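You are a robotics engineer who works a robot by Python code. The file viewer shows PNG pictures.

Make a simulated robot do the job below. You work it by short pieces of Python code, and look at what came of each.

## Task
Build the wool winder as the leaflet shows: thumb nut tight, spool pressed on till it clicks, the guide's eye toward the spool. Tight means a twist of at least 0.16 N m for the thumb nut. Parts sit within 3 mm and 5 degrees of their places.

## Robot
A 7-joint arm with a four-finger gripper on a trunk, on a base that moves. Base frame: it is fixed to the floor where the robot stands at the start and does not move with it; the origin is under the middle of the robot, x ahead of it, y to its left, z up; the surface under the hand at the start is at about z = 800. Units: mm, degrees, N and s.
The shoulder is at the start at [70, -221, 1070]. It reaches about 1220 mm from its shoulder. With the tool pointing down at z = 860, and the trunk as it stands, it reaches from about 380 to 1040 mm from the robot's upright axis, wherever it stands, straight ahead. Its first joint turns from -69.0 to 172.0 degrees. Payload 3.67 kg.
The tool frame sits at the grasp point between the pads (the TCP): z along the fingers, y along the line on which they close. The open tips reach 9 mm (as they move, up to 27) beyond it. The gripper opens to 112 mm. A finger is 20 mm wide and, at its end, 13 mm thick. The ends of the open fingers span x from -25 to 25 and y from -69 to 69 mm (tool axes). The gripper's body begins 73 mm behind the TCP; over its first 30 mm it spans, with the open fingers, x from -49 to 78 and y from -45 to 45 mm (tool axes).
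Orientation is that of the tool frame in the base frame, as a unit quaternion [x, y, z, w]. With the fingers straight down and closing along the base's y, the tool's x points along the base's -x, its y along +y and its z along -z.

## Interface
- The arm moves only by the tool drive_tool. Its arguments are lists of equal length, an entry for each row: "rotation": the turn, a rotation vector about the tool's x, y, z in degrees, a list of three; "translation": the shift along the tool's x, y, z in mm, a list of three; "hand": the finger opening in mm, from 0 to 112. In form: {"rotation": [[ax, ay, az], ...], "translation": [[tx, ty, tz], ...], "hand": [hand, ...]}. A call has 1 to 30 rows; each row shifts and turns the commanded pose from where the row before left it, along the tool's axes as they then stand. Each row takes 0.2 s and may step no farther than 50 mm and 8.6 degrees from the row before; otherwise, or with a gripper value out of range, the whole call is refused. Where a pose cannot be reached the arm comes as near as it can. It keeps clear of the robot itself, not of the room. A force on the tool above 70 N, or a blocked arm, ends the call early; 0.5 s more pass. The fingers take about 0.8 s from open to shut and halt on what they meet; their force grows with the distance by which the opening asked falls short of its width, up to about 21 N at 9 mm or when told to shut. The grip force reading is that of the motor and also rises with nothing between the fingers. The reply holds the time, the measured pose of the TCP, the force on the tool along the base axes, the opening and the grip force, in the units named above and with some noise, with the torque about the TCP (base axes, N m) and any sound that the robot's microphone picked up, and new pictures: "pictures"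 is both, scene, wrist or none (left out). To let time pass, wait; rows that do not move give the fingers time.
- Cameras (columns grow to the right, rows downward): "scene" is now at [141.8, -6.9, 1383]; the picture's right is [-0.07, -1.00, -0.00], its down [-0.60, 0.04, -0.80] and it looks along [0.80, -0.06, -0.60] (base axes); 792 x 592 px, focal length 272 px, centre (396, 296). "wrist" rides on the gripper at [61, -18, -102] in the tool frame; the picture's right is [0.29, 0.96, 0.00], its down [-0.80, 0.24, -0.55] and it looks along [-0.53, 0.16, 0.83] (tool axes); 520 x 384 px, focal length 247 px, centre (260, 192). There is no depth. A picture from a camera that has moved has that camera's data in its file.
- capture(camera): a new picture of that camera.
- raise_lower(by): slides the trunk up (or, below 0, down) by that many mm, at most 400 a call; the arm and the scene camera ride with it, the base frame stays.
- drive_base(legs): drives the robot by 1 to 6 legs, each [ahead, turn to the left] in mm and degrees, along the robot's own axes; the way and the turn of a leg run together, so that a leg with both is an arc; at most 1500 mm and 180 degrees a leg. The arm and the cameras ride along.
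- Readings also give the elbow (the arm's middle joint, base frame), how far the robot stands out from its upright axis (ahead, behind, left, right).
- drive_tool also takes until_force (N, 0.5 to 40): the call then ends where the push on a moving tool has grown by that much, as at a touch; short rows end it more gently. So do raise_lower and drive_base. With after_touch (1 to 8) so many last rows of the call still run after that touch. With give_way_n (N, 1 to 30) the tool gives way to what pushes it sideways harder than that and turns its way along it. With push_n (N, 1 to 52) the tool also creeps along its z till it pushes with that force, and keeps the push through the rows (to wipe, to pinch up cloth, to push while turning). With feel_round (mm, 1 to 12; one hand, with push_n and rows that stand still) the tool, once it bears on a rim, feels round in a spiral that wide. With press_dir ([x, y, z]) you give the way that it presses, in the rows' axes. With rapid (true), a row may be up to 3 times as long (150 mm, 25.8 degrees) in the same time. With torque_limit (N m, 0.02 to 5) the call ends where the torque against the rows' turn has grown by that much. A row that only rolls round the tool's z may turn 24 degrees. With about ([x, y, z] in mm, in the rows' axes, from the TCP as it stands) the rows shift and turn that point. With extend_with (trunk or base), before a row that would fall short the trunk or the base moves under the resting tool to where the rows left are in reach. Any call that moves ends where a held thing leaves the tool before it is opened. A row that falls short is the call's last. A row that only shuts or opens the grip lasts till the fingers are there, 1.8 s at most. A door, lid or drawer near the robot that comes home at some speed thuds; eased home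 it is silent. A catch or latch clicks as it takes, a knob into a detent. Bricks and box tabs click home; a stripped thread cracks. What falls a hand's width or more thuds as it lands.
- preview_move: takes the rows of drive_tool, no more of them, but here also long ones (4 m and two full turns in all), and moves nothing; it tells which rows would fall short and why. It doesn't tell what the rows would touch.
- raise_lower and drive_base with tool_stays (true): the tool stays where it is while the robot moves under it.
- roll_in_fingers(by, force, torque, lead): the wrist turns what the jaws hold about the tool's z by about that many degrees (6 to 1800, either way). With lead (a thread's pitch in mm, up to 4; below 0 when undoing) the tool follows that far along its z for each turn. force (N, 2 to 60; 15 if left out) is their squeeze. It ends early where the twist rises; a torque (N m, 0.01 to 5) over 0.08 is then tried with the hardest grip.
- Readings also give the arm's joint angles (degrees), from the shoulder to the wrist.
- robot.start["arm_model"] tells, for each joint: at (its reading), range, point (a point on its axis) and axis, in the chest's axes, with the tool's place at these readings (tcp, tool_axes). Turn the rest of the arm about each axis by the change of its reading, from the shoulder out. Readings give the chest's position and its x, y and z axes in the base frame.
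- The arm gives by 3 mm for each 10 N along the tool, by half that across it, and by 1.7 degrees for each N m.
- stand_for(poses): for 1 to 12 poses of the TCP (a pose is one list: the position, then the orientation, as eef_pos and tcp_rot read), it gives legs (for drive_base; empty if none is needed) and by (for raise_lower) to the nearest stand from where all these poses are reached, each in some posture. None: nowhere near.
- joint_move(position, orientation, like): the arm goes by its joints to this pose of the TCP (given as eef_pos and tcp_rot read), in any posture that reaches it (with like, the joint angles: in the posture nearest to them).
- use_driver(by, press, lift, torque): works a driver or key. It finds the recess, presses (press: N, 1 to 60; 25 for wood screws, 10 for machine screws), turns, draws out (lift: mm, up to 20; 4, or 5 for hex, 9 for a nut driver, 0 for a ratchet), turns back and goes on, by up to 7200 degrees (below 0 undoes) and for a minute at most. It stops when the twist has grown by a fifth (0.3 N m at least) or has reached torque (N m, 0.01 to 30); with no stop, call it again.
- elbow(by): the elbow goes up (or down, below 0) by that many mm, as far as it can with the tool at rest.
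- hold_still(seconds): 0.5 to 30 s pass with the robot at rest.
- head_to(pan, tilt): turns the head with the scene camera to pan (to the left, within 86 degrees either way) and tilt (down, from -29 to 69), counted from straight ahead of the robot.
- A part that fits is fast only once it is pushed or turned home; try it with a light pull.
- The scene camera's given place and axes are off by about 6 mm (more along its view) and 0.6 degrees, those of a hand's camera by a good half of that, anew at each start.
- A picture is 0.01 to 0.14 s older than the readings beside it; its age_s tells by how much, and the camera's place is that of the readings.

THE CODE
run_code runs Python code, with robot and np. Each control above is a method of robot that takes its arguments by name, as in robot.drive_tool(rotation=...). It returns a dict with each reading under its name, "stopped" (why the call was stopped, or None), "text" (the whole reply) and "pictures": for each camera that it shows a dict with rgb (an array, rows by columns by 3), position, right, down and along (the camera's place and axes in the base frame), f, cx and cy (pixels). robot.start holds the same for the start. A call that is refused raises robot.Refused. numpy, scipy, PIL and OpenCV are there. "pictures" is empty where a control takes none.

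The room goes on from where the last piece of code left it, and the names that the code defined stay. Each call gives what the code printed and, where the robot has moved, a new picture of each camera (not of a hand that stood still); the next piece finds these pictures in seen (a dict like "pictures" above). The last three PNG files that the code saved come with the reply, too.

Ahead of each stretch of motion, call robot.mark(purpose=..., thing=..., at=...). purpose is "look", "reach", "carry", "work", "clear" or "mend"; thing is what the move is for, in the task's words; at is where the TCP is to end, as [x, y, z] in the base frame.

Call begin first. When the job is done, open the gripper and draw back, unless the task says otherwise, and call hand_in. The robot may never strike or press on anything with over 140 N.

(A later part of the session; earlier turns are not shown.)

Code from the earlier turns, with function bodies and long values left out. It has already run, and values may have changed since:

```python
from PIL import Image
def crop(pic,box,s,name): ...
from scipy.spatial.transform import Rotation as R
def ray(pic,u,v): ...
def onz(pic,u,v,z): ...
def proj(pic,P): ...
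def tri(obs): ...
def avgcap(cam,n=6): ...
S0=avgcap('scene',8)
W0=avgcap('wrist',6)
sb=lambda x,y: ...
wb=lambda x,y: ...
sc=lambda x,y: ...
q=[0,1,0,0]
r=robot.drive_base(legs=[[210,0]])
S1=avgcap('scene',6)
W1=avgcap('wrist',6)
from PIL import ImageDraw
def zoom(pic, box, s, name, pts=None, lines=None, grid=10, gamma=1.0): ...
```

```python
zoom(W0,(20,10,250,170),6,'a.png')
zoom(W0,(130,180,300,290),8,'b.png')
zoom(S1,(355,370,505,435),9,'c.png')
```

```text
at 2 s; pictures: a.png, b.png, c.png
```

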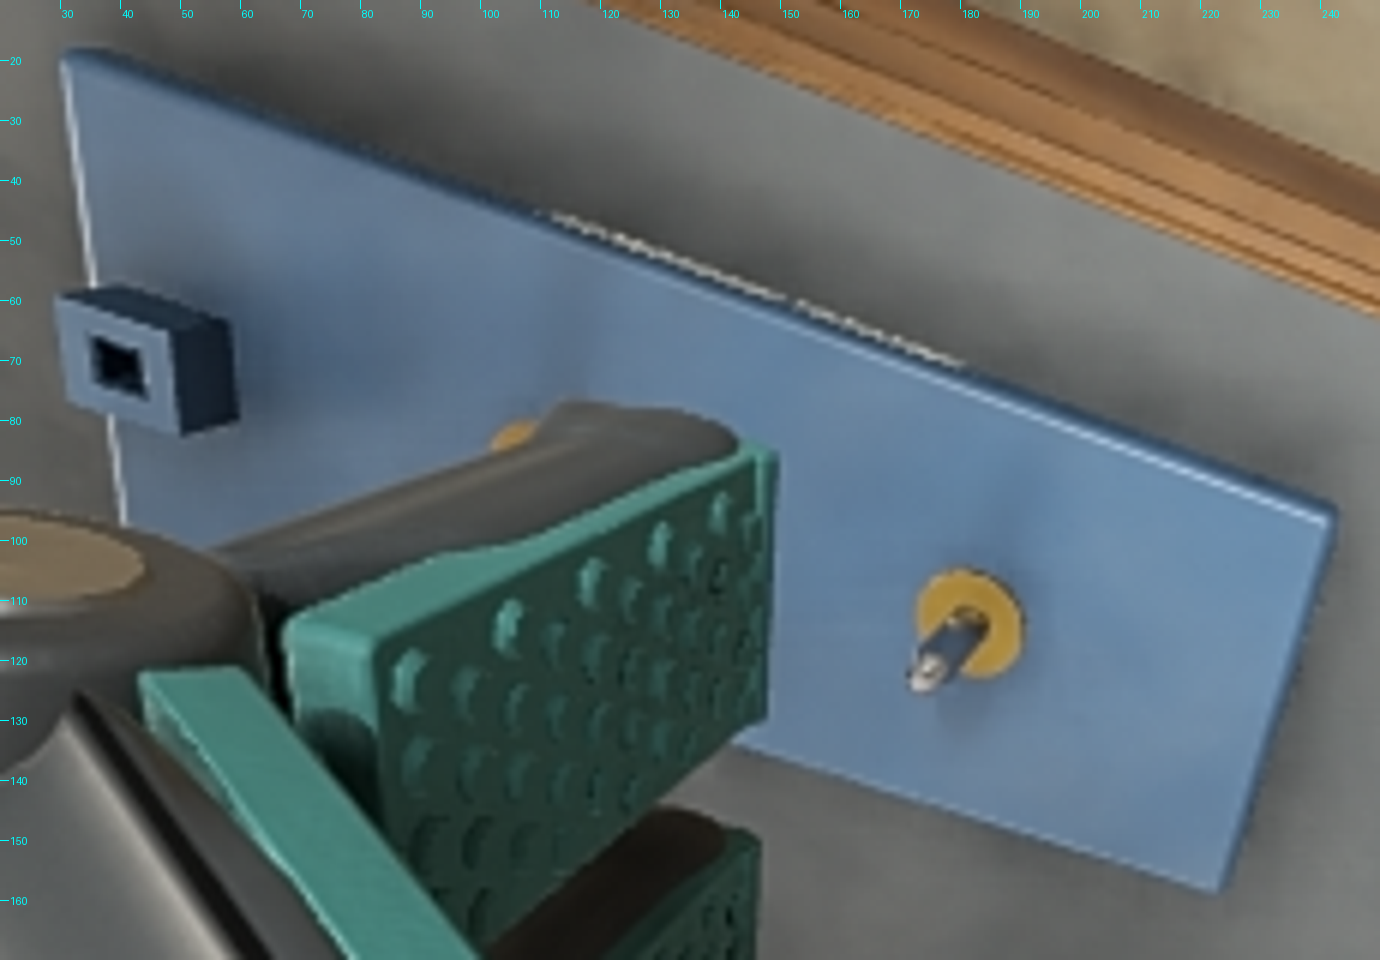

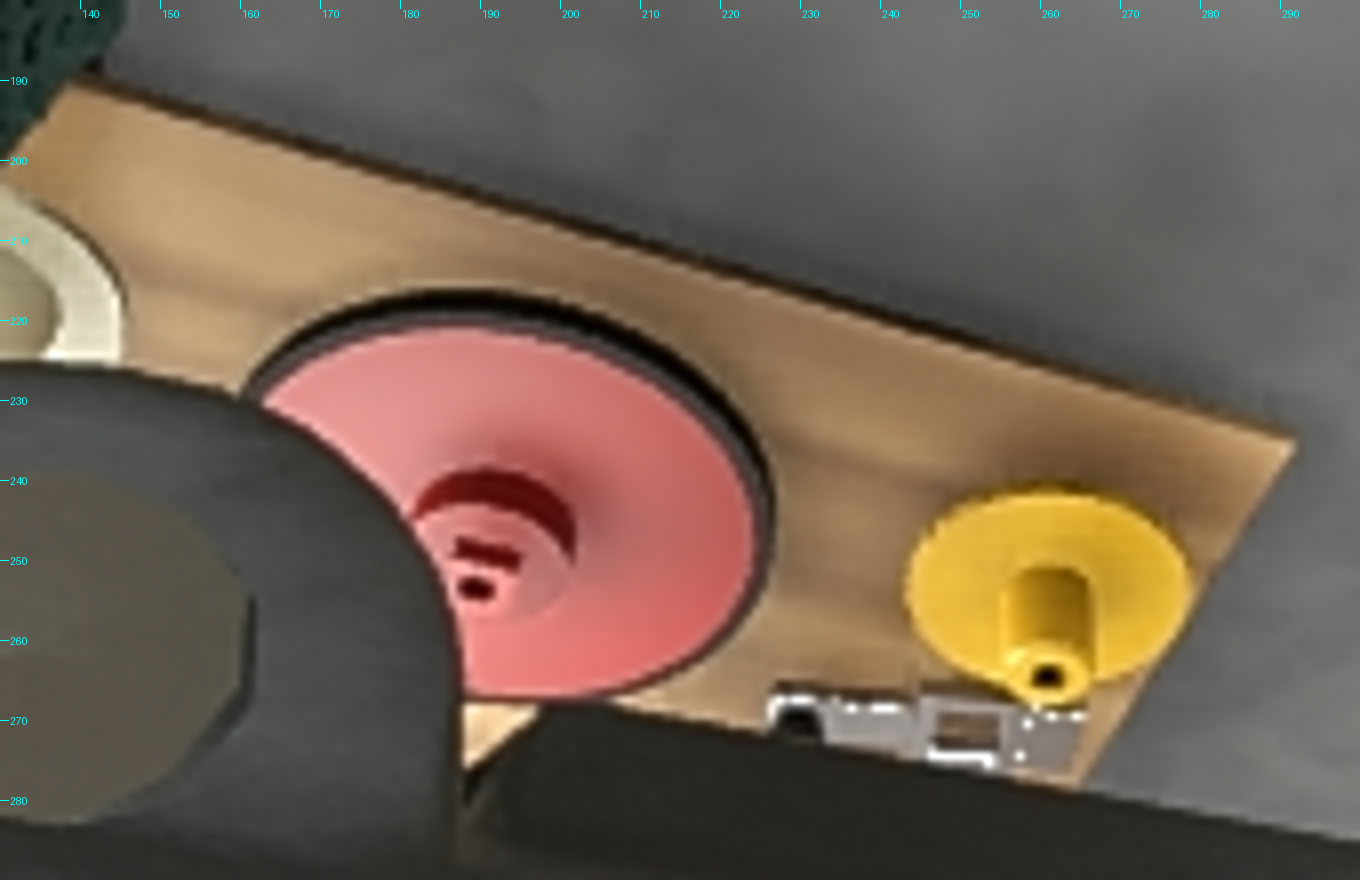

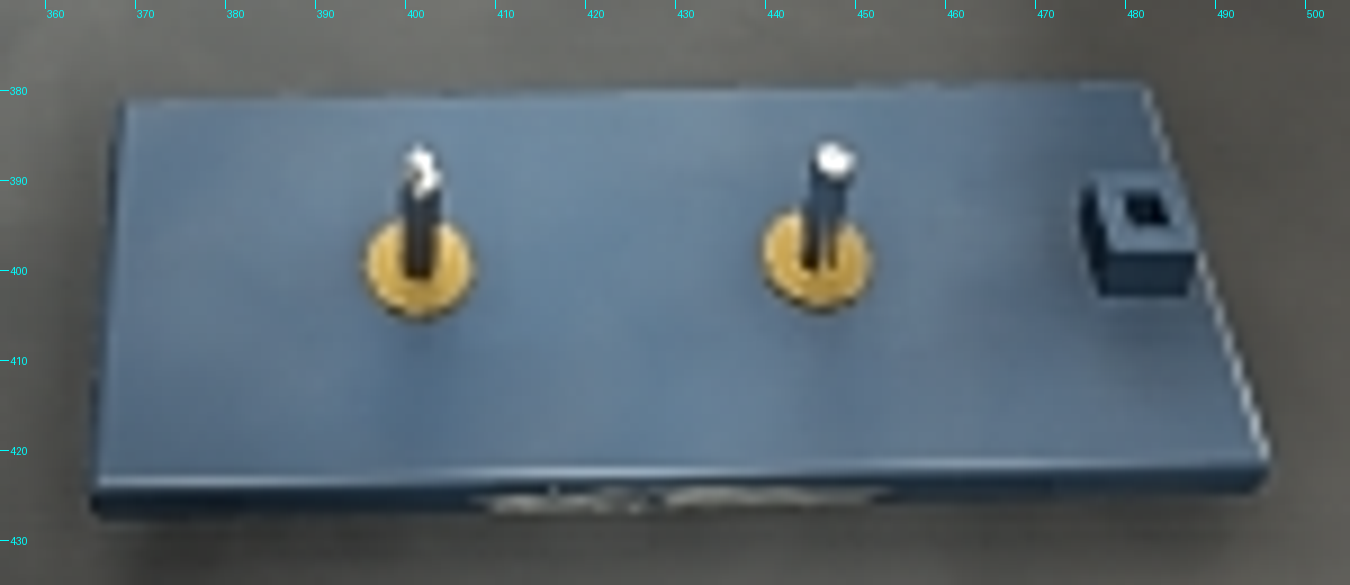

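```python
from scipy.optimize import least_squares
PICS={'S0':S0,'W0':W0,'S1':S1,'W1':W1}
OBS=[]
def ob(p,box,s,**kw):
    global OBS
    for k,(x,y) in kw.items():
        OBS=[o for o in OBS if not(o[0]==p and o[1]==k)]
        OBS.append((p,k,box[0]+x/s,box[1]+y/s))
ob('W0',(20,10),6,wash1=(970,624),pin1=(922,680),sock=(119,365),sockFL=(170,330),sockBL=(182,436),sockFR=(54,295),baseBL=(1222,893),baseFL=(1336,521),baseFR=(60,62))
ob('W0',(130,180),8,red=(477,588),yel=(1047,676),bFL=(1298,443),chole=(968,731))
ob('S1',(355,370),9,wash1=(419,267),wash2=(817,259),pin1=(420,157),pin2=(833,160),sock=(1147,209),sockFL=(1112,251),sockBL=(1094,170),sockFR=(1197,250),baseBL=(122,101),baseFL=(94,485),baseFR=(1272,461),baseBR=(1146,82))
ob('S1',(300,272),9,red=(682,386),yel=(224,424),bFL=(52,664),bFR=(1262,666),bBL=(218,215),bBR=(1188,214),nut=(378,230),spool=(1111,274),knob=(405,272),chole=(283,366),eye=(1012,108),gbend=(1091,106))
ob('W1',(150,105),7,red=(391,454),yel=(1031,551),bFL=(1295,317),bBL=(895,975),nut=(723,880),knob=(721,759),chole=(903,701))
ob('W1',(0,0),3,bFR=(289,176),baseBL=(770,48))
ob('S0',(315,245),10,red=(598,335),yel=(177,355),bFL=(20,572),bFR=(1128,573),bBL=(162,213),bBR=(1078,215),nut=(314,219),spool=(990,208),eye=(903,93),gbend=(980,90))
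ob('S0',(305,235),7,wash1=(628,704),wash2=(872,701),sock=(1072,665),baseFL=(430,808),baseBL=(446,622),baseFR=(1140,800),baseBR=(1085,616),pin2=(878,624))
def corr(pic,m,e=np.zeros(6)):
    A=np.stack([pic['right'],pic['down'],pic['along']],1)
    U,_,Vt=np.linalg.svd(A);A=U@Vt
    q=dict(pic); q['position']=pic['position']+A@(m[:3]+e[:3])
    B=A@R.from_rotvec(np.radians(m[3:]+e[3:])).as_matrix()
    q['right'],q['down'],q['along']=B.T
    return q
EXTRA=[]
def BA(verbose=True):
    global MW,MS,LM,C
    names=sorted({o[1] for o in OBS if sum(1 for x in OBS if x[1]==o[1])>1})
    pn=[p for p in PICS if any(o[0]==p and o[1] in names for o in OBS)]
    L0=[tri([(PICS[o[0]],o[2],o[3]) for o in OBS if o[1]==n])[0] for n in names]
    oo=[o for o in OBS if o[1] in names]
    def un(x):
        mw,ms=x[:6],x[6:12];E=x[12:12+6*len(pn)].reshape(-1,6);L=dict(zip(names,x[12+6*len(pn):].reshape(-1,3)))
        c={p:corr(PICS[p],mw if p[0]=='W' else ms,E[i]) for i,p in enumerate(pn)}
        return mw,ms,E,L,c
    def f(x):
        mw,ms,E,L,c=un(x)
        r=[(proj(c[o[0]],L[o[1]])-o[2:4])/0.35 for o in oo]
        r+=[mw/[2.5,2.5,3.5,.3,.3,.3],ms/[4,4,7,.5,.5,.5],(E/[.4,.4,.4,.08,.08,.08]).ravel()]
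        for grp in (['bFL','bFR','bBL','bBR'],['baseFL','baseFR','baseBL','baseBR'],['wash1','wash2'],['sock','sockFL','sockBL','sockFR','sockBR']):
            z=np.array([L[g][2] for g in grp if g in L]); r.append((z-z.mean())/0.3)
        r.append((L['pin1']-L['wash1'])[:2]/0.2); r.append((L['pin2']-L['wash2'])[:2]/0.2)
        for g in EXTRA: r.append(np.atleast_1d(g(mw,ms,L,c)))
        return np.concatenate(r)
    s=least_squares(f,np.r_[np.zeros(12+6*len(pn)),np.ravel(L0)],loss='soft_l1',f_scale=2)
    MW,MS,E,LM,C=un(s.x)
    for p in PICS:
        if p not in C: C[p]=corr(PICS[p],MW if p[0]=='W' else MS)
    sd=np.sqrt(np.diag(np.linalg.inv(s.jac.T@s.jac)))
    if verbose:
        with np.printoptions(precision=2):
            print('MW',MW,sd[:6]);print('MS',MS,sd[6:12])
        for i,n in enumerate(names): print(n,LM[n],sd[12+6*len(pn)+3*i:][:3])
        for o in oo:
            e=proj(C[o[0]],LM[o[1]])-o[2:4]
            if np.abs(e).max()>0.7: print('  res',o[:2],e)
BA()
```

```text
MW [-0.71  0.07 -3.08 -0.1  -0.16  0.06] [2.29 2.26 3.62 0.21 0.22 0.2 ]
MS [-2.46  1.91 10.83  0.36  0.06  0.01] [2.81 2.9  3.91 0.21 0.2  0.2 ]
bBL [1141.9  189.4  810.1] [4.6 3.5 3.9]
bBR [1113.5 -187.7  810.1] [5.  3.6 3.9]
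bFL [904.2 209.  810.1] [3.6 3.2 3.9]
bFR [ 874.3 -167.8  810.1] [3.5 3.2 3.9]
baseBL [764.9  31.4 820.5] [3.3 2.7 3.6]
baseBR [ 750.7 -244.9  820.5] [3.6 3.2 3.7]
baseFL [659.1  37.4 820.5] [3.2 2.7 3.7]
baseFR [ 645.6 -239.5  820.4] [3.3 3.2 3.7]
chole [1034.6  153.4  818.3] [4.4 3.3 4.9]
eye [1069.2 -109.6  892.8] [14.5  3.8  9.5]
gbend [1066.2 -137.9  894.4] [14.2  4.1  9.4]
knob [1040.7  105.2  853.7] [5.1 3.2 5.6]
nut [1104.4  122.9  826.5] [5.5 3.4 5.4]
pin1 [707.5 -43.2 868.4] [3.3 2.7 4. ]
pin2 [ 701.9 -142.6  866.2] [3.5 2.9 4. ]
red [983.5   9.6 844.3] [3.8 2.9 4.3]
sock [ 697.5 -222.3  843.2] [3.3 3.1 3.9]
sockBL [ 709.2 -211.9  843.1] [3.3 3.1 3.9]
sockFL [ 686.9 -210.4  843.2] [3.3 3.1 3.9]
sockFR [ 686.3 -232.4  843.2] [3.3 3.2 3.9]
spool [ 946.5 -125.4  912.3] [10.   3.5  7.7]
wash1 [707.5 -43.2 824.7] [3.3 2.7 4. ]
wash2 [ 701.9 -142.7  824.7] [3.5 2.9 4. ]
yel [957.7 155.4 858.9] [3.6 3.  4.1]
at 2 s; pictures: none, as the robot has not moved
```

```python
LAST=r
RD=R.from_quat([0,1,0,0])
def Rt(yaw): return R.from_euler('z',yaw,degrees=True)*RD
def yaw_of(q): 
    m=(R.from_quat(q)*RD.inv()); return m.as_euler('zyx',degrees=True)
CMD=[np.array(r['eef_pos'],float),R.from_quat(r['tcp_rot']),112.0]
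def blend(pts,rad):
    pts=[np.array(p,float) for p in pts]; out=[pts[0]]
    for i in range(1,len(pts)-1):
        a,b,c=pts[i-1:i+2]; l1=np.linalg.norm(b-a);l2=np.linalg.norm(c-b)
        r1=min(rad,l1*(0.5 if i>1 else 0.9));r2=min(rad,l2*(0.5 if i<len(pts)-2 else 0.9))
        p0=b+(a-b)*r1/l1;p2=b+(c-b)*r2/l2
        for t in np.linspace(0,1,12): out.append((1-t)**2*p0+2*t*(1-t)*b+t*t*p2)
    out.append(pts[-1]); return np.array(out)
def plan(wps,yaw=None,hand=None,step=40,rad=40,rot=None,rspan=(0,1),hspan=(0,1),turn=None,nmin=2,ease=0.6):
    p0,R0,h0=CMD
    P=blend([p0]+list(wps),rad); s=np.r_[0,np.cumsum(np.linalg.norm(np.diff(P,axis=0),axis=1))]; L=s[-1]
    R1=rot if rot is not None else (R0 if yaw is None else Rt(yaw))
    h1=h0 if hand is None else hand
    if turn is None: turn=0.0
    rv=(R1*(R.from_euler('z',turn,degrees=True)*R0).inv()).as_rotvec()
    for n in range(nmin,91):
        t=np.arange(1,n+1)/n; u=(1-ease)*t+ease*(0.5-0.5*np.cos(np.pi*t))
        pos=np.stack([np.interp(u*L,s,P[:,k]) for k in range(3)],1)
        w=np.clip((t-rspan[0])/(rspan[1]-rspan[0]),0,1); wh=np.clip((t-hspan[0])/(hspan[1]-hspan[0]),0,1)
        Rs=[R.from_rotvec(rv*x)*R.from_euler('z',turn*x,degrees=True)*R0 for x in w]
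        T=[];Q=[];pp,Rp=p0,R0
        for p_,R_ in zip(pos,Rs):
            T.append(Rp.inv().apply(p_-pp));Q.append(np.degrees((Rp.inv()*R_).as_rotvec()));pp,Rp=p_,R_
        if np.linalg.norm(T,axis=1).max()<=step and np.linalg.norm(Q,axis=1).max()<=8.5: break
    return dict(rotation=np.round(Q,4).tolist(),translation=np.round(T,3).tolist(),hand=np.round(h0+(h1-h0)*wh,2).tolist()),[pos[-1],Rs[-1],h1]
def show(r):
    print('t',r['time'],'pos',r['eef_pos'],'ypr',np.round(yaw_of(r['tcp_rot']),2).tolist(),'F',r['contact_force'],'T',r['wrist_torque'],'w',r['grip_width'],'ff',r['finger_force'],'\n  q',r['joint angles'],'stopped',r['stopped'])
    known=('time','eef_pos','tcp_rot','contact_force:','wrist_torque:','grip_width','finger_force','joint angles','elbow','trunk travel','robot x','stands out','chest','head pan')
    for l in r['text'].split('\n'):
        if not l.startswith(known): print('  >',l)
def run(rows,end,**kw):
    global LAST
    r=robot.drive_tool(**rows,**kw); LAST=r
    if r['stopped'] or any(k in kw for k in('push_n','give_way_n')):
        CMD[:]=[np.array(r['eef_pos'],float),R.from_quat(r['tcp_rot']),end[2]]
    else: CMD[:]=end
    show(r); return r
def go(wps,kw={},**k):
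    rows,end=plan(wps,**k); print('rows',len(rows['hand'])); return run(rows,end,**kw)
def snap(name,cam=None,n=5):
    cam=cam or ('wrist' if name[0]=='W' else 'scene')
    p=avgcap(cam,n); p['tcp']=np.array(LAST['eef_pos'],float);p['q']=LAST['tcp_rot'];p['w']=LAST['grip_width']
    PICS[name]=p; C[name]=corr(p,MW if name[0]=='W' else MS); return C[name]
rows,end=plan([[975,12,990],[983.5,9.6,905]],yaw=-4.5,hand=64,rad=70,step=45)
print(robot.preview_move(**rows)['text'])
robot.mark(purpose="reach",thing="red drive wheel",at=[983.5,9.6,850])
r=run(rows,end)
snap('W2');snap('S2')
zoom(C['W2'],(0,0,520,384),2.6,'a.png',grid=20)
zoom(C['S2'],(300,240,450,352),8,'b.png')
```

```text
every row is in reach
t 4.3 pos [984.6, 7.8, 905.8] ypr [-4.59, 0.11, 0.12] F [0.2, -0.5, -0.4] T [0.01, 0.01, 0.01] w 64.0 ff 0.1 
  q [137.4, -4.9, 20.7, 92.0, -14.1, -47.2, 32.9] stopped None
  > joints allow a turn about the tool's z of: [50.0, -240.0]
at 4 s; pictures: scene, wrist, a.png, b.png
```

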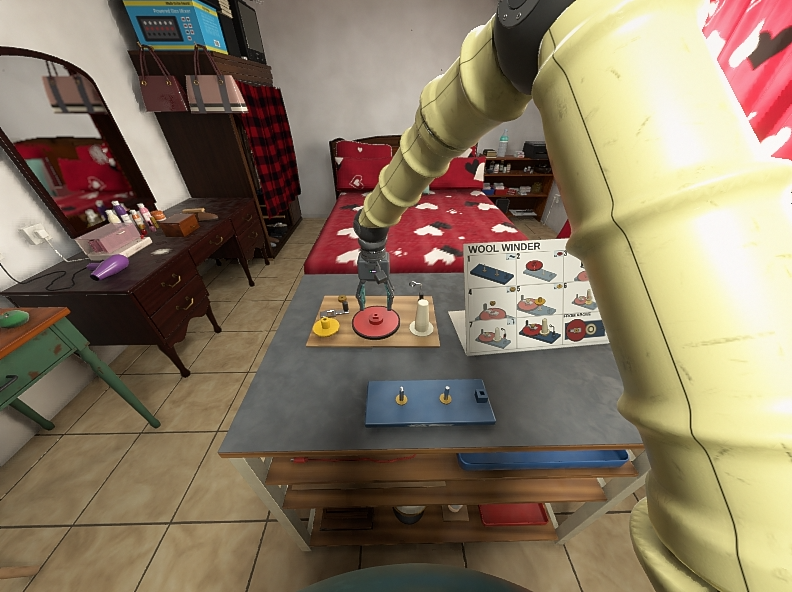

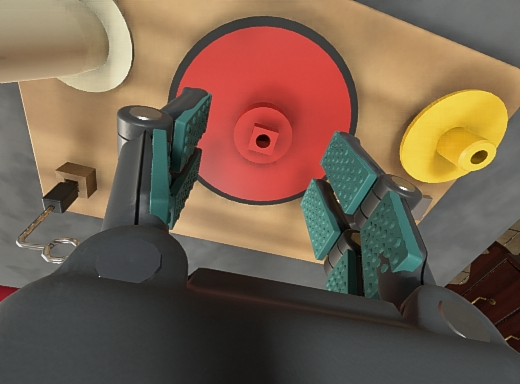

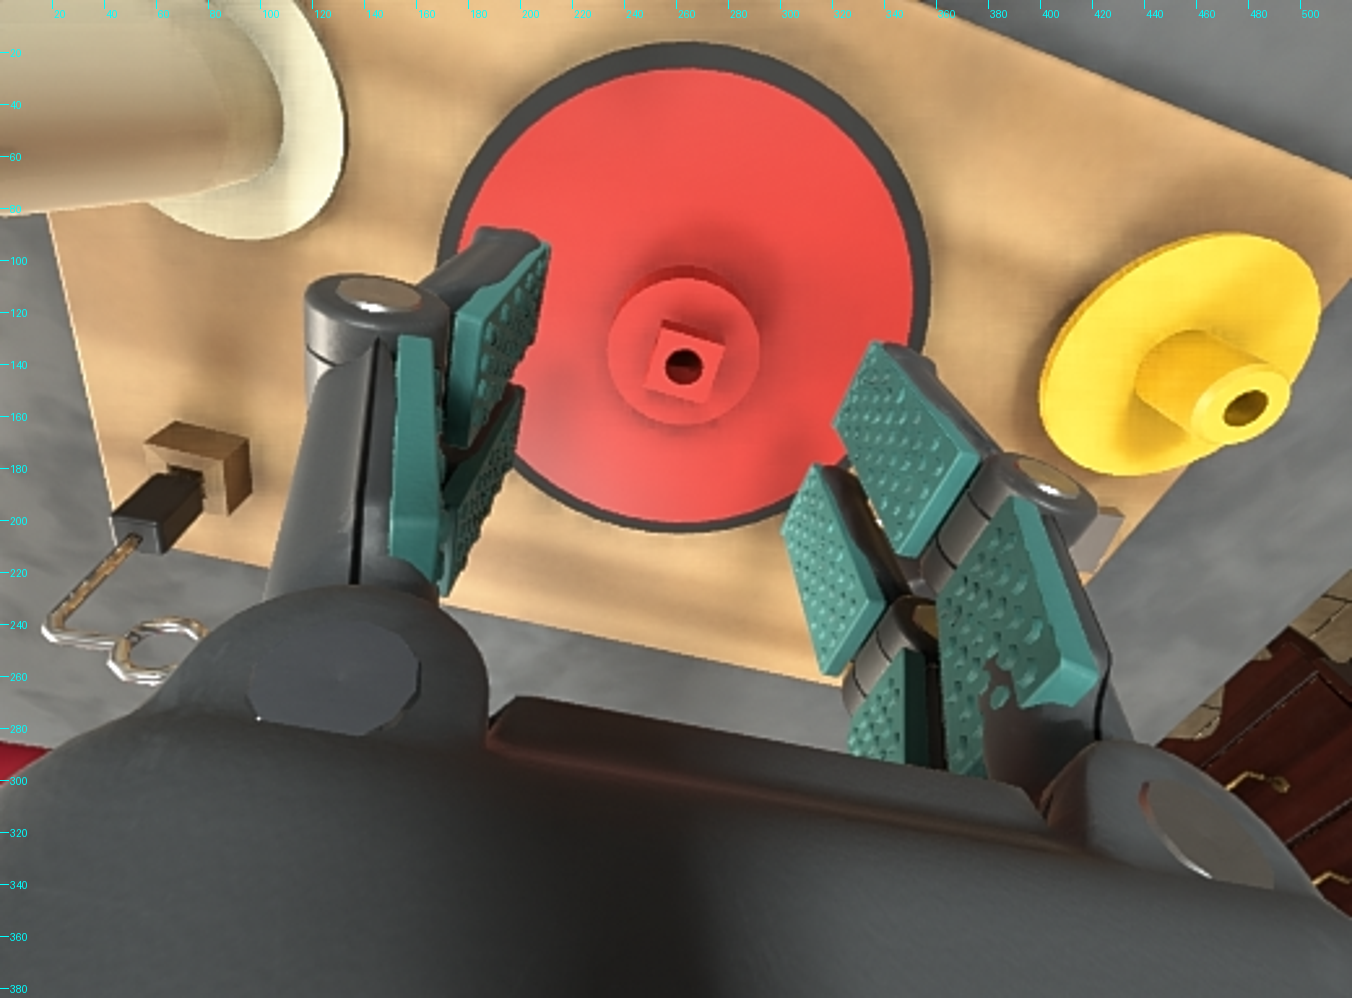

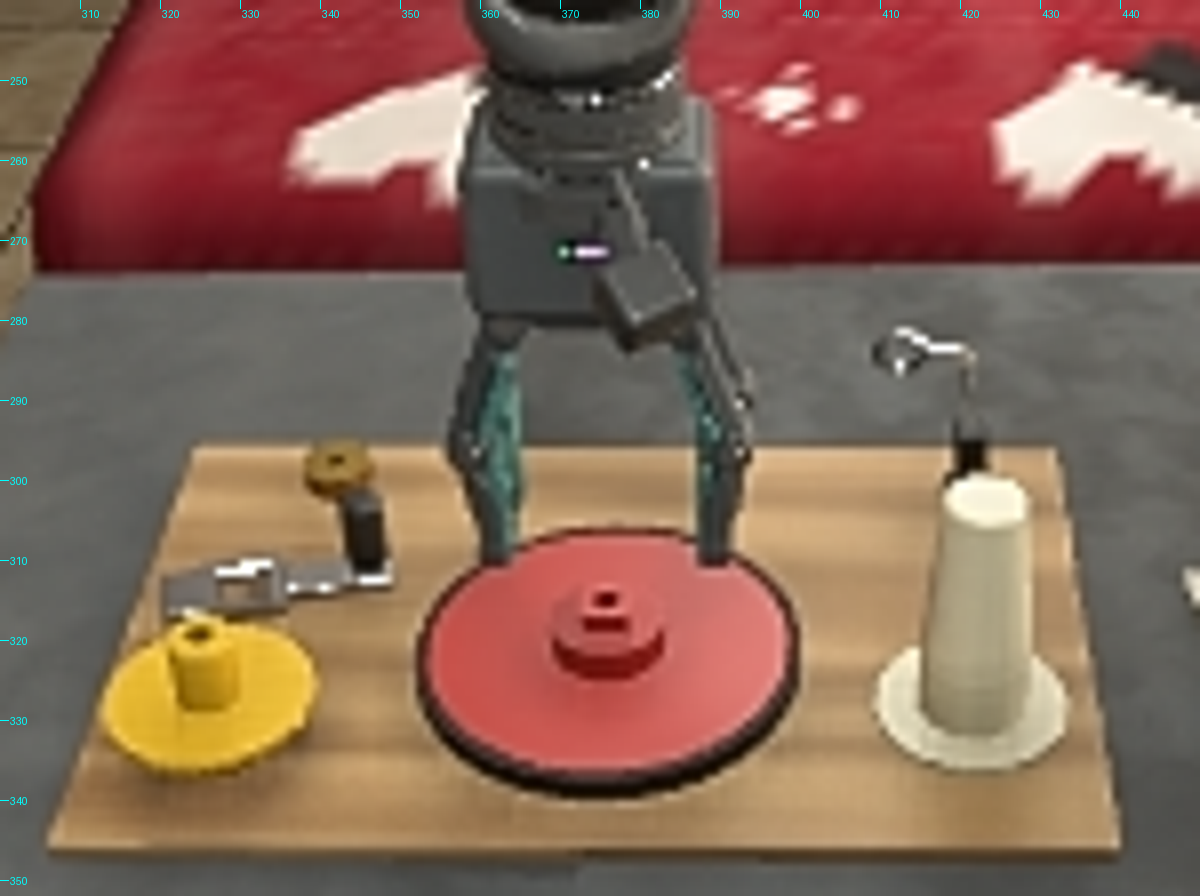

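```python
zoom(C['W2'],(170,75,370,225),7,'a.png')
zoom(C['W2'],(0,150,110,275),8,'b.png')
a=zoom(C['W1'],(100,65,170,200),7,'c.png');b=zoom(C['W1'],(330,140,420,275),7,'c.png')
def side(ims,name):
    W=sum(i.width for i in ims);H=max(i.height for i in ims);o=Image.new('RGB',(W,H));x=0
    for i in ims:o.paste(i,(x,0));x+=i.width
    o.save(name)
side([a,b],'c.png')
```

```text
at 4 s; pictures: a.png, b.png, c.png
```

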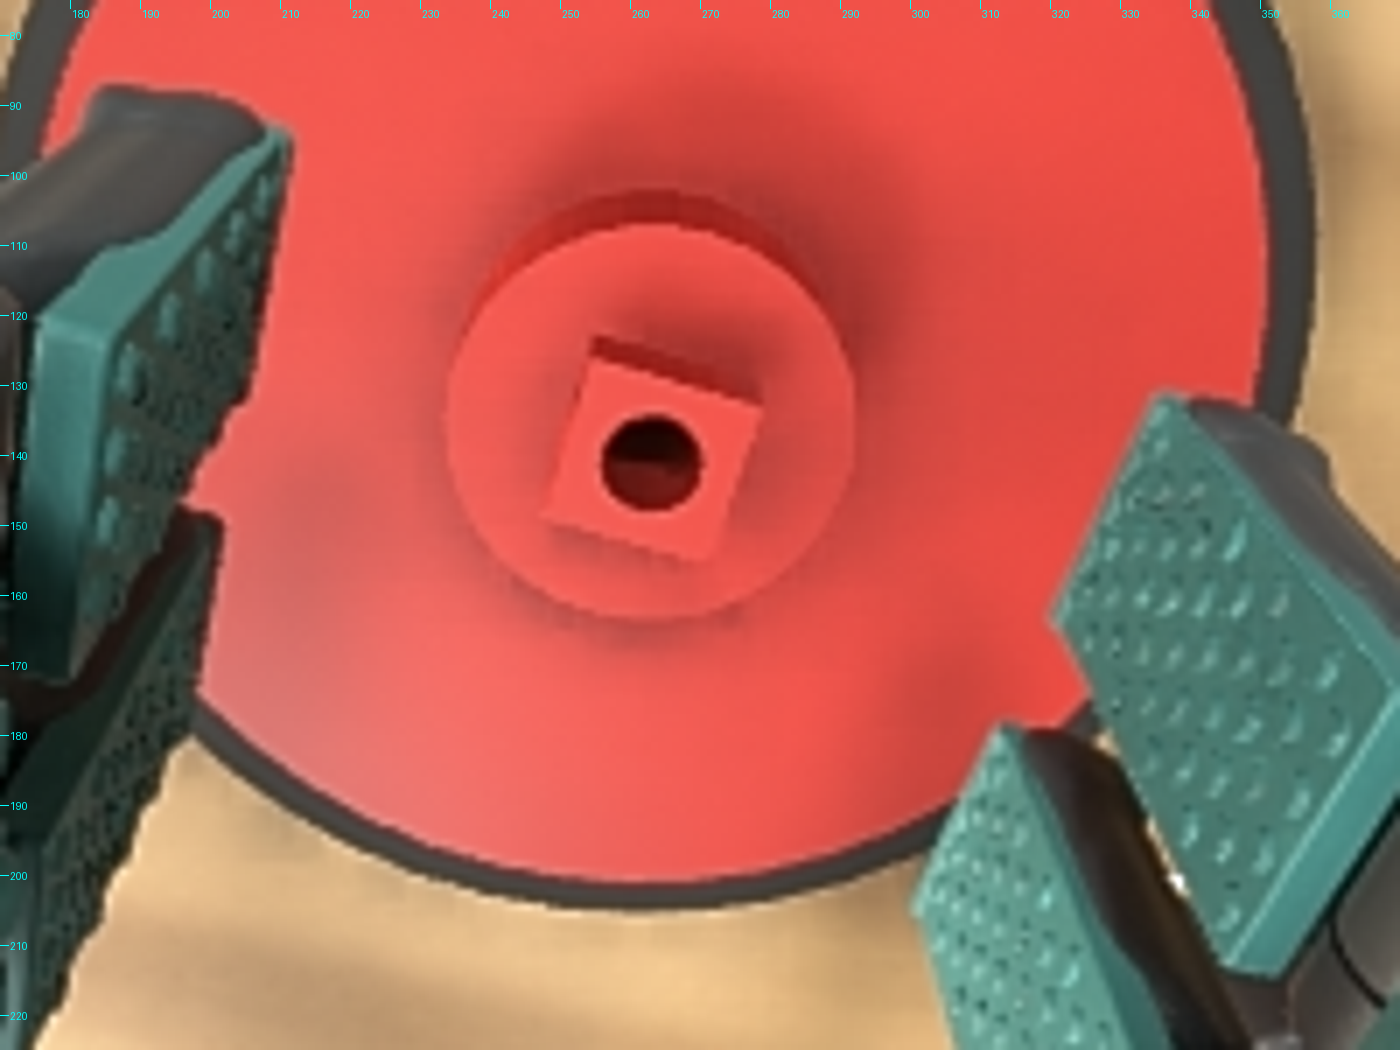

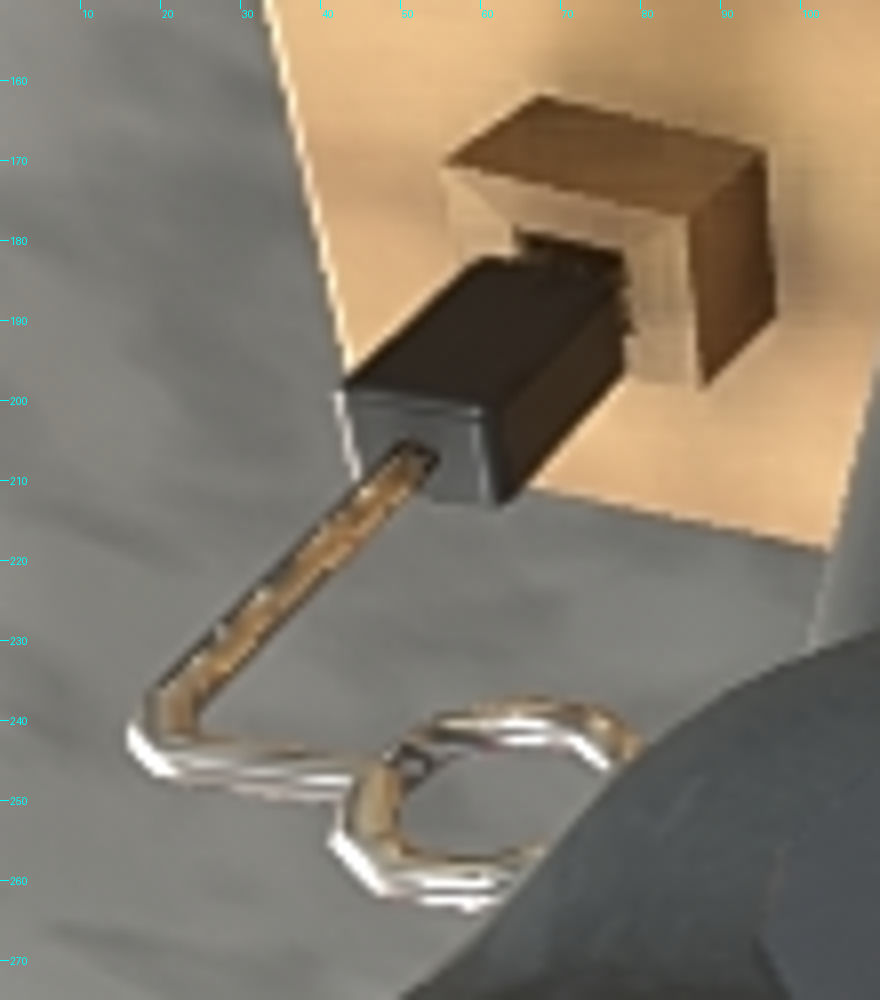

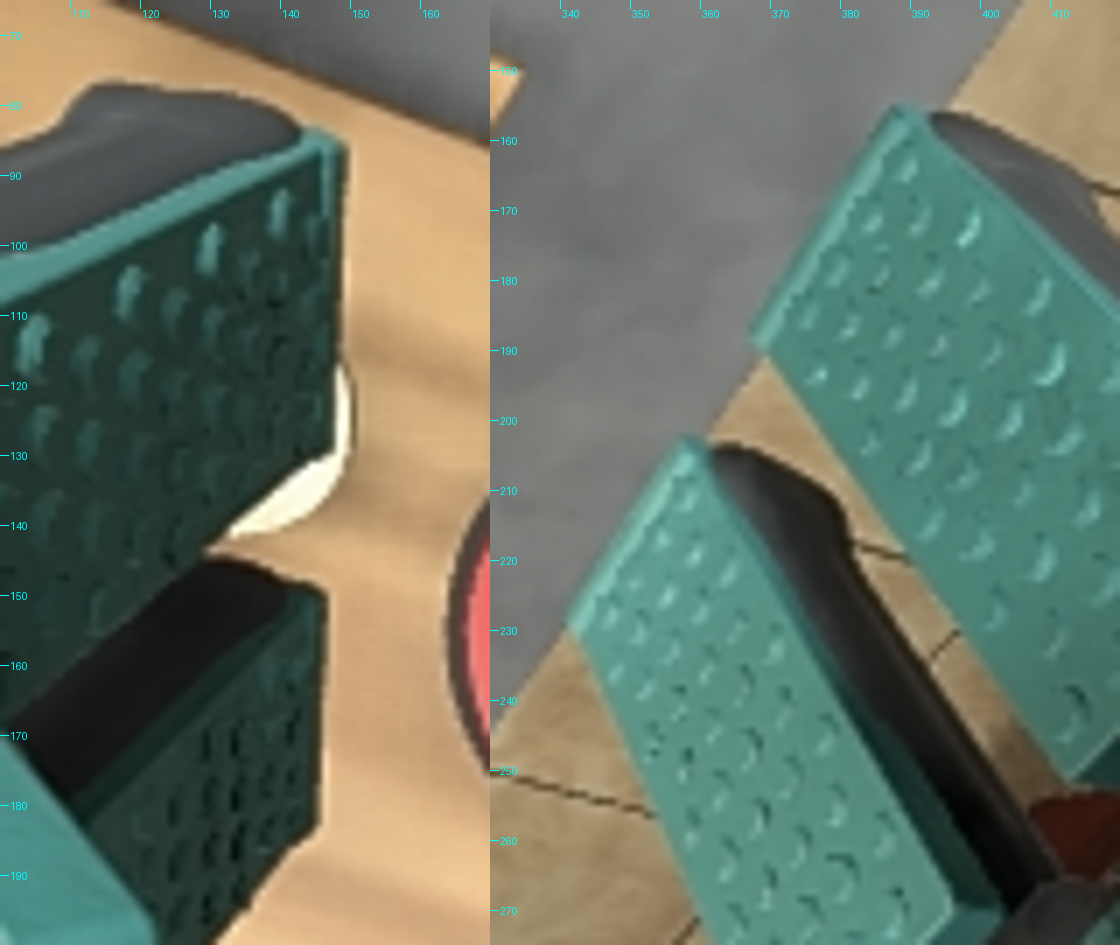

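```python
p=PICS['W2'];Rq=R.from_quat(p['q'])
with np.printoptions(precision=4):
    print(Rq.inv().apply(p['position']-p['tcp']),[Rq.inv().apply(p[k]) for k in('right','down','along')])
    print(W0['position'],W0['right'],W0['down'],W0['along'])
al=np.array([-0.5314,0.1594,0.8320]);al/=np.linalg.norm(al);ri=np.array([0.2873,0.9578,0]);ri/=np.linalg.norm(ri);dn=np.cross(al,ri)
TC=dict(position=np.array([61.0,-18.3,-101.7]),right=ri,down=dn,along=al,f=246.9,cx=260.,cy=192.)
def px(box,s,pts): return np.array([[box[0]+x/s,box[1]+y/s] for x,y in pts])
F64=px((170,75),7,[(295,135),(248,402),(224,516),(195,695),(1158,390),(1048,620),(1002,720),(909,908)])
F112=np.r_[px((100,65),7,[(348,142),(334,450),(328,592),(319,826)]),px((330-70,140),7,[(896,100),(749,340),(685,432),(565,624)])]
def tips(a,b,w,z): return np.array([[x,s*w/2,z] for s in(-1,1) for x in(a,b,-b,-a)])
def ff(x):
    c=corr(TC,x[:6]);a,b,w1,w2,z1,z2=x[6:]
    return np.r_[((proj(c,tips(a,b,w1,z1))-F112)/.4).ravel(),((proj(c,tips(a,b,w2,z2))-F64)/.4).ravel(),x[:6]/[2.5,2.5,3.5,.3,.3,.3],(w1-w2-47.7)/0.3,(w2-64)/1.5,(z1-9)/0.5]
s=least_squares(ff,np.r_[np.zeros(6),25,5,112,64,9,22]);
with np.printoptions(precision=2): print(s.x,np.sqrt(np.diag(np.linalg.inv(s.jac.T@s.jac))),s.fun*.4,corr(TC,s.x[:6])['position'])
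ob('W2',(170,75),7,red=(652,463)); ob('W2',(0,0),2.6,yel=(1245,408)); ob('W2',(0,150),8,eye=(497,803),gbend=(158,745))
BA()
```

```text
[  62.6735  -17.7589 -100.4042] [array([0.2888, 0.9574, 0.0012]), array([-0.7983,  0.2414, -0.5518]), array([-0.5285,  0.1582,  0.834 ])]
[ 571.8   39.3 1193.2] [-0.2872  0.9578  0.0008] [0.797  0.2385 0.5549] [ 0.5314  0.16   -0.8319]
[ -0.33   2.98   1.69  -0.01  -0.38   0.13  24.95   4.95 113.64  66.03
   9.04  25.21] [0.58 0.59 0.98 0.22 0.22 0.08 0.2  0.09 0.78 0.58 0.49 0.6 ] [-0.02  0.08  0.1   0.44  0.15 -0.82  0.   -0.5  -0.27  1.23 -0.17 -0.23
 -0.17  0.98  0.5  -0.57 -0.04 -0.65 -0.03 -0.87  0.47 -0.58 -0.67  3.73
 -0.19 -0.01  0.02 -0.45 -0.24 -0.43  0.63 -1.31 -0.05  0.48  0.19 -0.02
 -0.5   0.18 -0.12  0.54  0.03] [  57.63  -17.63 -101.95]
MW [-0.97  0.25 -3.24  0.03 -0.01  0.16] [2.29 2.24 3.6  0.14 0.15 0.18]
MS [-2.53  2.65  9.46  0.3   0.04  0.01] [2.74 2.87 3.72 0.17 0.16 0.19]
bBL [1142.6  190.6  807.8] [3.8 2.9 3.6]
bBR [1113.5 -187.6  807.8] [4.2 2.9 3.6]
bFL [904.2 210.5 807.8] [3.2 2.7 3.6]
bFR [ 874.  -168.   807.9] [3.  2.6 3.6]
baseBL [764.2  31.9 818.7] [2.9 2.5 3.5]
baseBR [ 749.8 -245.   818.6] [3.1 2.8 3.5]
baseFL [658.1  38.  818.7] [2.9 2.5 3.5]
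baseFR [ 644.6 -239.7  818.6] [2.9 2.8 3.5]
chole [1036.   154.9  814.8] [4.  2.8 4.5]
eye [1067.2 -109.3  892.9] [3.5 2.8 3.7]
gbend [1069.7 -138.2  889.8] [3.3 2.8 3.5]
knob [1042.2  106.2  850.6] [4.6 2.7 5.1]
nut [1106.1  124.1  823.2] [4.8 2.8 4.8]
pin1 [706.8 -42.9 866.8] [3.  2.5 3.9]
pin2 [ 701.1 -142.6  864.4] [3.2 2.6 3.9]
red [984.4  10.2 841.3] [3.  2.4 3.6]
sock [ 696.6 -222.5  841.2] [3.  2.8 3.7]
sockBL [ 708.4 -212.   841.2] [3.  2.8 3.7]
sockFL [ 686.  -210.6  841.3] [2.9 2.8 3.7]
sockFR [ 685.5 -232.6  841.3] [2.9 2.8 3.7]
spool [ 947.1 -125.4  909.9] [9.9 3.1 7.4]
wash1 [706.7 -42.9 822.6] [3.  2.5 3.8]
wash2 [ 701.1 -142.6  822.6] [3.2 2.6 3.8]
yel [959.8 157.  854.4] [3.  2.6 3.4]
at 4 s; pictures: none, as the robot has not moved
```

```python
F64[3]=px((170,75),7,[(191,726)])[0]
s=least_squares(ff,np.r_[np.zeros(6),25,5,112,64,9,22]);
cov=np.linalg.inv(s.jac.T@s.jac)
with np.printoptions(precision=2): print(s.x,np.sqrt(np.diag(cov)),s.fun*.4,corr(TC,s.x[:6])['position'])
# finger-only information on the mount (prior taken out)
Info=np.linalg.inv(cov[:6,:6]); FM=s.x[:6].copy(); FL=np.linalg.cholesky(Info).T
EXTRA[:]=[lambda mw,ms,L,c: FL@(mw-FM)]
BA()
def tcp_of(p):
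    A=np.stack([p['right'],p['down'],p['along']],1);U,_,Vt=np.linalg.svd(A);A=U@Vt
    B=np.stack([TC['right'],TC['down'],TC['along']],1);Rm=A@B.T
    return p['position']-Rm@TC['position'],R.from_matrix(Rm)
for k in('W0','W1','W2'):
    t,Rr=tcp_of(PICS[k]);print(k,t,np.round(yaw_of(Rr.as_quat()),2).tolist())
from scipy.ndimage import map_coordinates,gaussian_filter
def circ(c,r,a0=0,a1=360,n=73):
    a=np.radians(np.linspace(a0,a1,n));return np.stack([c[0]+r*np.cos(a),c[1]+r*np.sin(a),np.full(n,c[2])],1)
def edges(pic,c,r,rng,dr=3,n=60):
    im=gaussian_filter(pic['rgb'].astype(float),(0.6,0.6,0));out=[]
    for a0,a1 in rng:
        for a in np.radians(np.arange(a0,a1,360/n)):
            rr=np.linspace(r-dr,r+dr,61);P=np.stack([c[0]+rr*np.cos(a),c[1]+rr*np.sin(a),np.full(61,c[2])],1);uv=proj(pic,P)
            v=np.stack([map_coordinates(im[...,k],[uv[:,1]-.5,uv[:,0]-.5],order=3,mode='nearest',prefilter=False) for k in range(3)],1)
            g=np.linalg.norm(np.gradient(v,axis=0),axis=1);i=g.argmax()
            if 0<i<60: out.append(uv[i])
    return np.array(out)
def fitcirc(data,c0,r0,fix=None):
    def f(x):
        r=[np.hypot(*(np.array([onz(p,u,v,x[2]) for u,v in uv])[:,:2]-x[:2]).T)-x[3] for p,uv in data]
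        if fix: r.append([(x[i]-v)*100 for i,v in fix.items()])
        return np.concatenate(r)
    s=least_squares(f,np.r_[c0,r0],loss='soft_l1',f_scale=0.2);return np.round(s.x,2).tolist(),round(float(np.median(np.abs(s.fun))),2)
c=LM['red'].copy()
d=[(C['W2'],edges(C['W2'],c-[0,0,20],61,[(-20,25),(85,240)],2.5)),(C['W1'],edges(C['W1'],c-[0,0,20],61,[(0,360)],2.5))]
print('disc',fitcirc(d,c-[0,0,20],61))
hub=px((170,75),7,[(650,223),(445,420),(857,420),(650,620),(520,268),(790,275),(500,556),(795,565)])
for z in (c[2]-6,c[2]-8,c[2]-10): print('hubtop',fitcirc([(C['W2'],hub)],c,20,{2:z}))
for z in (c[2]-18,c[2]-20,c[2]-22,c[2]-24):print(z,np.linalg.norm((onz(C['W2'],*px((170,75),7,[(650,189)])[0],z)-c)[:2]))
sq=np.array([onz(C['W2'],u,v,c[2]) for u,v in px((170,75),7,[(588,355),(764,407),(710,563),(543,514)])]);print(sq,sq.mean(0),np.degrees(np.arctan2(*(np.roll(sq,-1,0)-sq)[:,1::-1].T)))
zoom(C['W2'],(150,0,380,220),4.5,'a.png',pts=d[0][1])
```

```text
[ -0.65   2.95   2.45   0.    -0.25   0.27  25.01   4.92 112.94  65.28
   9.02  24.25] [0.57 0.58 0.97 0.22 0.22 0.08 0.2  0.09 0.77 0.57 0.49 0.59] [-0.08 -0.3   0.03  0.64  0.09 -0.61 -0.05  0.09 -0.13  0.59 -0.21 -0.46
 -0.17  0.75  0.38 -0.51  0.01 -0.52 -0.08 -0.11  0.42  0.25 -0.2   0.55
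 -0.02 -0.05 -0.03  0.05 -0.3   0.12  0.41 -0.4  -0.1   0.47  0.28  0.
 -0.34  0.35 -0.04  0.34  0.02] [  57.16  -17.82 -101.3 ]
MW [-1.03  2.96  2.1  -0.01 -0.11  0.28] [0.33 0.38 0.95 0.11 0.12 0.06]
MS [-4.37  2.28 14.99  0.32  0.09  0.1 ] [2.15 2.27 1.91 0.16 0.16 0.14]
bBL [1148.7  191.1  804.8] [2.2 1.3 1.8]
bBR [1118.5 -187.2  804.8] [2.9 1.6 1.8]
bFL [910.  211.5 804.8] [1.2 1.1 1.8]
bFR [ 878.8 -167.1  804.9] [1.1 1.1 1.7]
baseBL [769.5  33.2 815.6] [0.8 0.6 1.6]
baseBR [ 754.5 -243.9  815.5] [1.4 1.4 1.7]
baseFL [663.4  39.4 815.6] [0.8 0.7 1.7]
baseFR [ 649.2 -238.4  815.5] [0.9 1.3 1.7]
chole [1041.7  155.5  812. ] [2.8 1.3 3.2]
eye [1072.2 -108.8  890. ] [2.1 1.5 1.9]
gbend [1074.6 -137.7  886.9] [1.8 1.5 1.6]
knob [1047.8  106.8  847.8] [3.6 1.2 4.1]
nut [1111.9  124.7  820.3] [3.8 1.2 3.6]
pin1 [711.9 -41.7 863.6] [1.1 0.8 2.4]
pin2 [ 705.9 -141.4  861.3] [1.6 1.1 2.5]
red [989.6  11.  838.5] [0.9 0.5 1.8]
sock [ 701.3 -221.3  838.2] [1.  1.4 2. ]
sockBL [ 713.1 -210.8  838.1] [1.1 1.4 2.1]
sockFL [ 690.7 -209.4  838.2] [1.  1.4 2.1]
sockFR [ 690.1 -231.4  838.2] [1.  1.5 2.1]
spool [ 952.2 -124.7  906.8] [9.4 2.1 6.7]
wash1 [711.9 -41.7 819.5] [1.1 0.8 2.3]
wash2 [ 705.9 -141.5  819.5] [1.6 1.1 2.3]
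yel [965.4 157.8 851.5] [0.8 0.9 1.3]
W0 [ 632.8   57.7 1091.5] [-0.01, 0.0, 0.05]
W1 [ 836.7   58.3 1091.4] [0.12, 0.05, 0.01]
W2 [982.6   8.4 904.3] [-4.5, 0.3, 0.0]
disc ([991.37, 11.3, 816.75, 61.72], 1.06)
hubtop ([988.91, 10.94, 832.52, 21.66], 0.1)
hubtop ([989.65, 11.13, 830.52, 21.91], 0.1)
hubtop ([990.39, 11.32, 828.52, 22.16], 0.1)
820.5151558977025 22.7586573690166
818.5151558977025 22.28277083266778
816.5151558977025 21.80691829740301
814.5151558977025 21.331102038702873
[[979.9   2.5 838.5]
 [981.5  20.9 838.5]
 [999.3  19.5 838.5]
 [997.4   1.2 838.5]] [989.6  11.  838.5] [ 85.   -4.4 -95.8 175.6]
at 4 s; pictures: a.png
```

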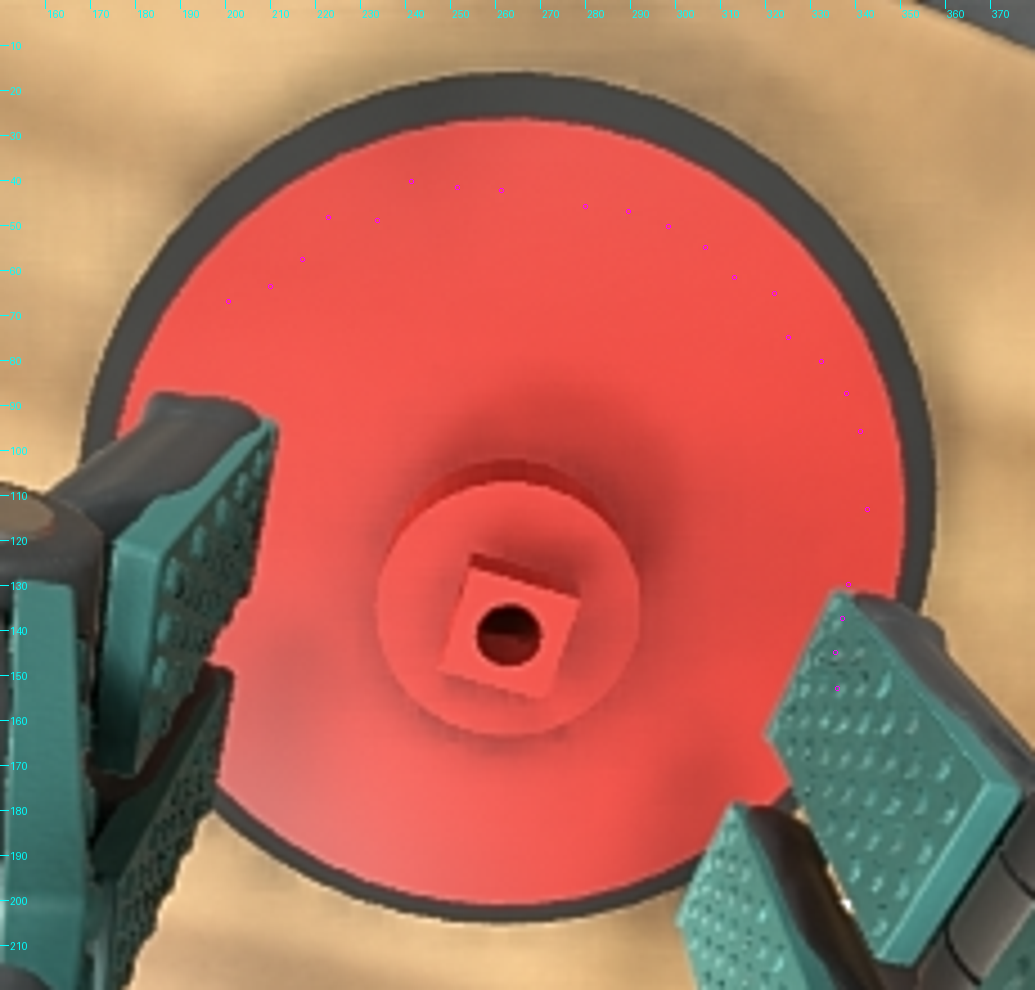

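```python
with np.printoptions(precision=4):
    for i in range(4):
        p=robot.capture(camera='wrist')['pictures']['wrist'];print(p['position'],p['along'],p['right'])
    print(seen['wrist']['position'],seen['wrist']['along'])
d=[(C['W2'],edges(C['W2'],c-[0,0,21],70,[(-20,20),(105,240)],3)),(C['W1'],edges(C['W1'],c-[0,0,21],70,[(0,360)],2.5)),(C['W0'],edges(C['W0'],c-[0,0,21],70,[(30,230)],2.5))]
print('disc',fitcirc(d,c-[0,0,20],70))
d2=[(C['W2'],edges(C['W2'],c-[0,0,21],76,[(-20,20),(105,240)],3))]
print('tyre',fitcirc(d2,c-[0,0,20],76,{2:817}))
print(LAST['text'])
zoom(C['W2'],(150,0,380,220),4.5,'a.png',pts=np.r_[d[0][1],d2[0][1]])
```

```text
[ 920.9   -5.1 1006.3] [ 0.5379  0.1172 -0.8348] [-0.2113  0.9774  0.0012]
[ 920.9   -5.1 1006.3] [ 0.5379  0.1172 -0.8348] [-0.2113  0.9774  0.0012]
[ 920.9   -5.1 1006.3] [ 0.5379  0.1172 -0.8348] [-0.2113  0.9774  0.0012]
[ 920.9   -5.1 1006.3] [ 0.5379  0.1172 -0.8348] [-0.2113  0.9774  0.0012]
[ 920.9   -5.1 1006.3] [ 0.5379  0.1172 -0.8348]
disc ([990.03, 10.74, 816.13, 69.12], 0.31)
tyre ([989.5, 10.96, 817.0, 73.69], 0.04)
time: 4.3
eef_pos: [984.6, 7.8, 905.8]
tcp_rot: [0.04, 0.999, 0.001, -0.001]
contact_force: [0.2, -0.5, -0.4]
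wrist_torque: [0.01, 0.01, 0.01]
grip_width: 64.0
finger_force: 0.1
joint angles: [137.4, -4.9, 20.7, 92.0, -14.1, -47.2, 32.9]
elbow: [649.8, -164.4, 1429.3]
joints allow a turn about the tool's z of: [50.0, -240.0]
trunk travel left (down, up): [-518.0, 322.0]
robot x, y, heading: [207.3, 3.7, 0.1]
stands out: [849.0, 280.0, 300.0, 300.0]
chest position: [205.1, 0.0, 1070.4]
chest axes: [[1.0, 0.0, -0.0002], [0.0, 1.0, 0.0001], [0.0002, -0.0001, 1.0]]
head pan, tilt: [-4.2, 36.7]
at 4 s; pictures: a.png
```

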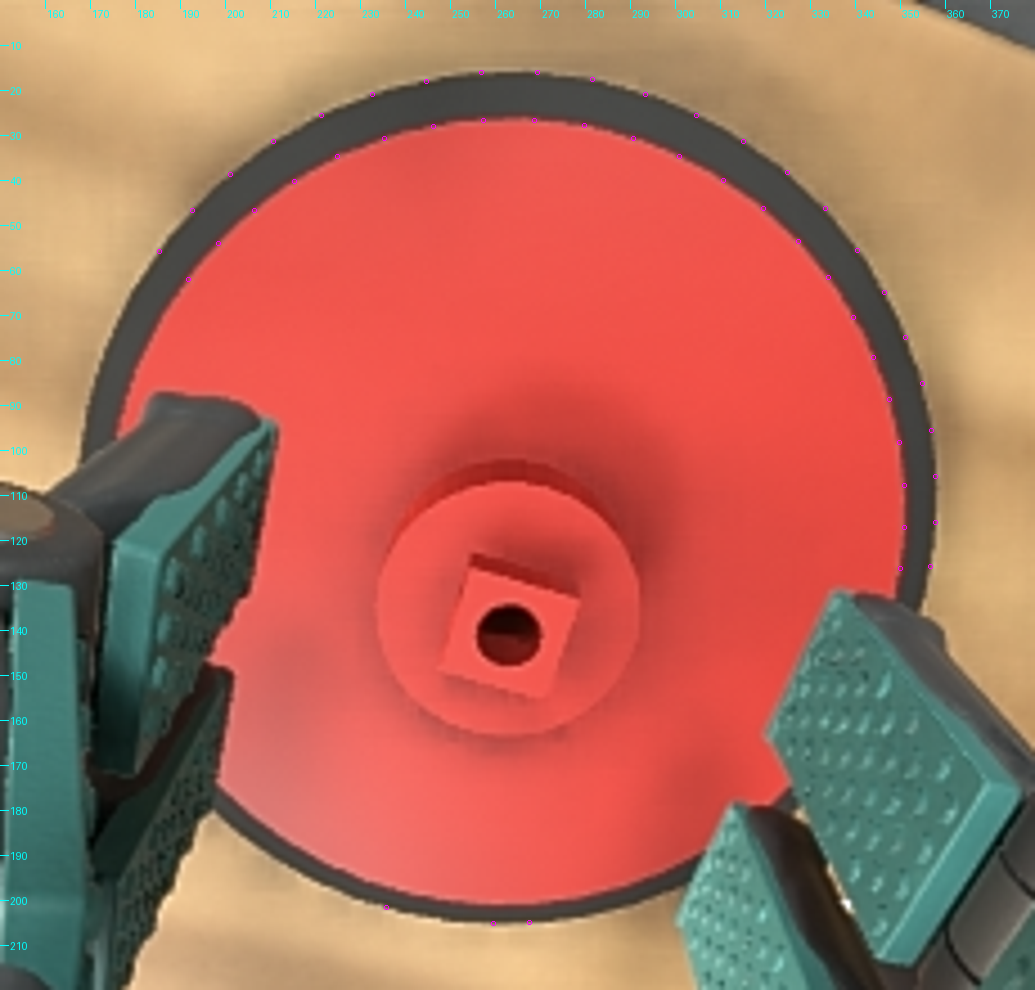

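```python
CMD[0]=np.array([983,9.3,904.8])
robot.mark(purpose="reach",thing="red drive wheel",at=[989.6,11,846])
r=go([[989.6,11,875],[989.6,11,846]],hand=56,step=20,rad=20,kw=dict(pictures='wrist'))
def st():
    p=robot.capture(camera='wrist')['pictures']['wrist'];t,Rr=tcp_of(p);print('cam tcp',t,np.round(yaw_of(Rr.as_quat()),2).tolist(),'cmd',CMD[0]);return t,Rr
print(tcp_of(r['pictures']['wrist'])[0]);st()
snap('W3')
zoom(C['W3'],(170,90,370,240),6.5,'a.png',lines=[circ(c,5.3),circ(c-[0,0,8],22)])
```

```text
rows 4
t 5.7 pos [992.3, 12.4, 846.7] ypr [-4.47, 0.0, -0.0] F [0.1, -1.1, -0.5] T [0.01, 0.03, 0.0] w 56.4 ff 0.1 
  q [132.7, -6.6, 19.4, 91.0, -14.3, -43.1, 33.1] stopped None
  > joints allow a turn about the tool's z of: [60.0, -240.0]
[991.2  11.  845.5]
cam tcp [991.2  11.  845.5] [-4.51, 0.13, 0.01] cmd [989.6  11.  846. ]
at 6 s; pictures: scene, wrist, a.png
```

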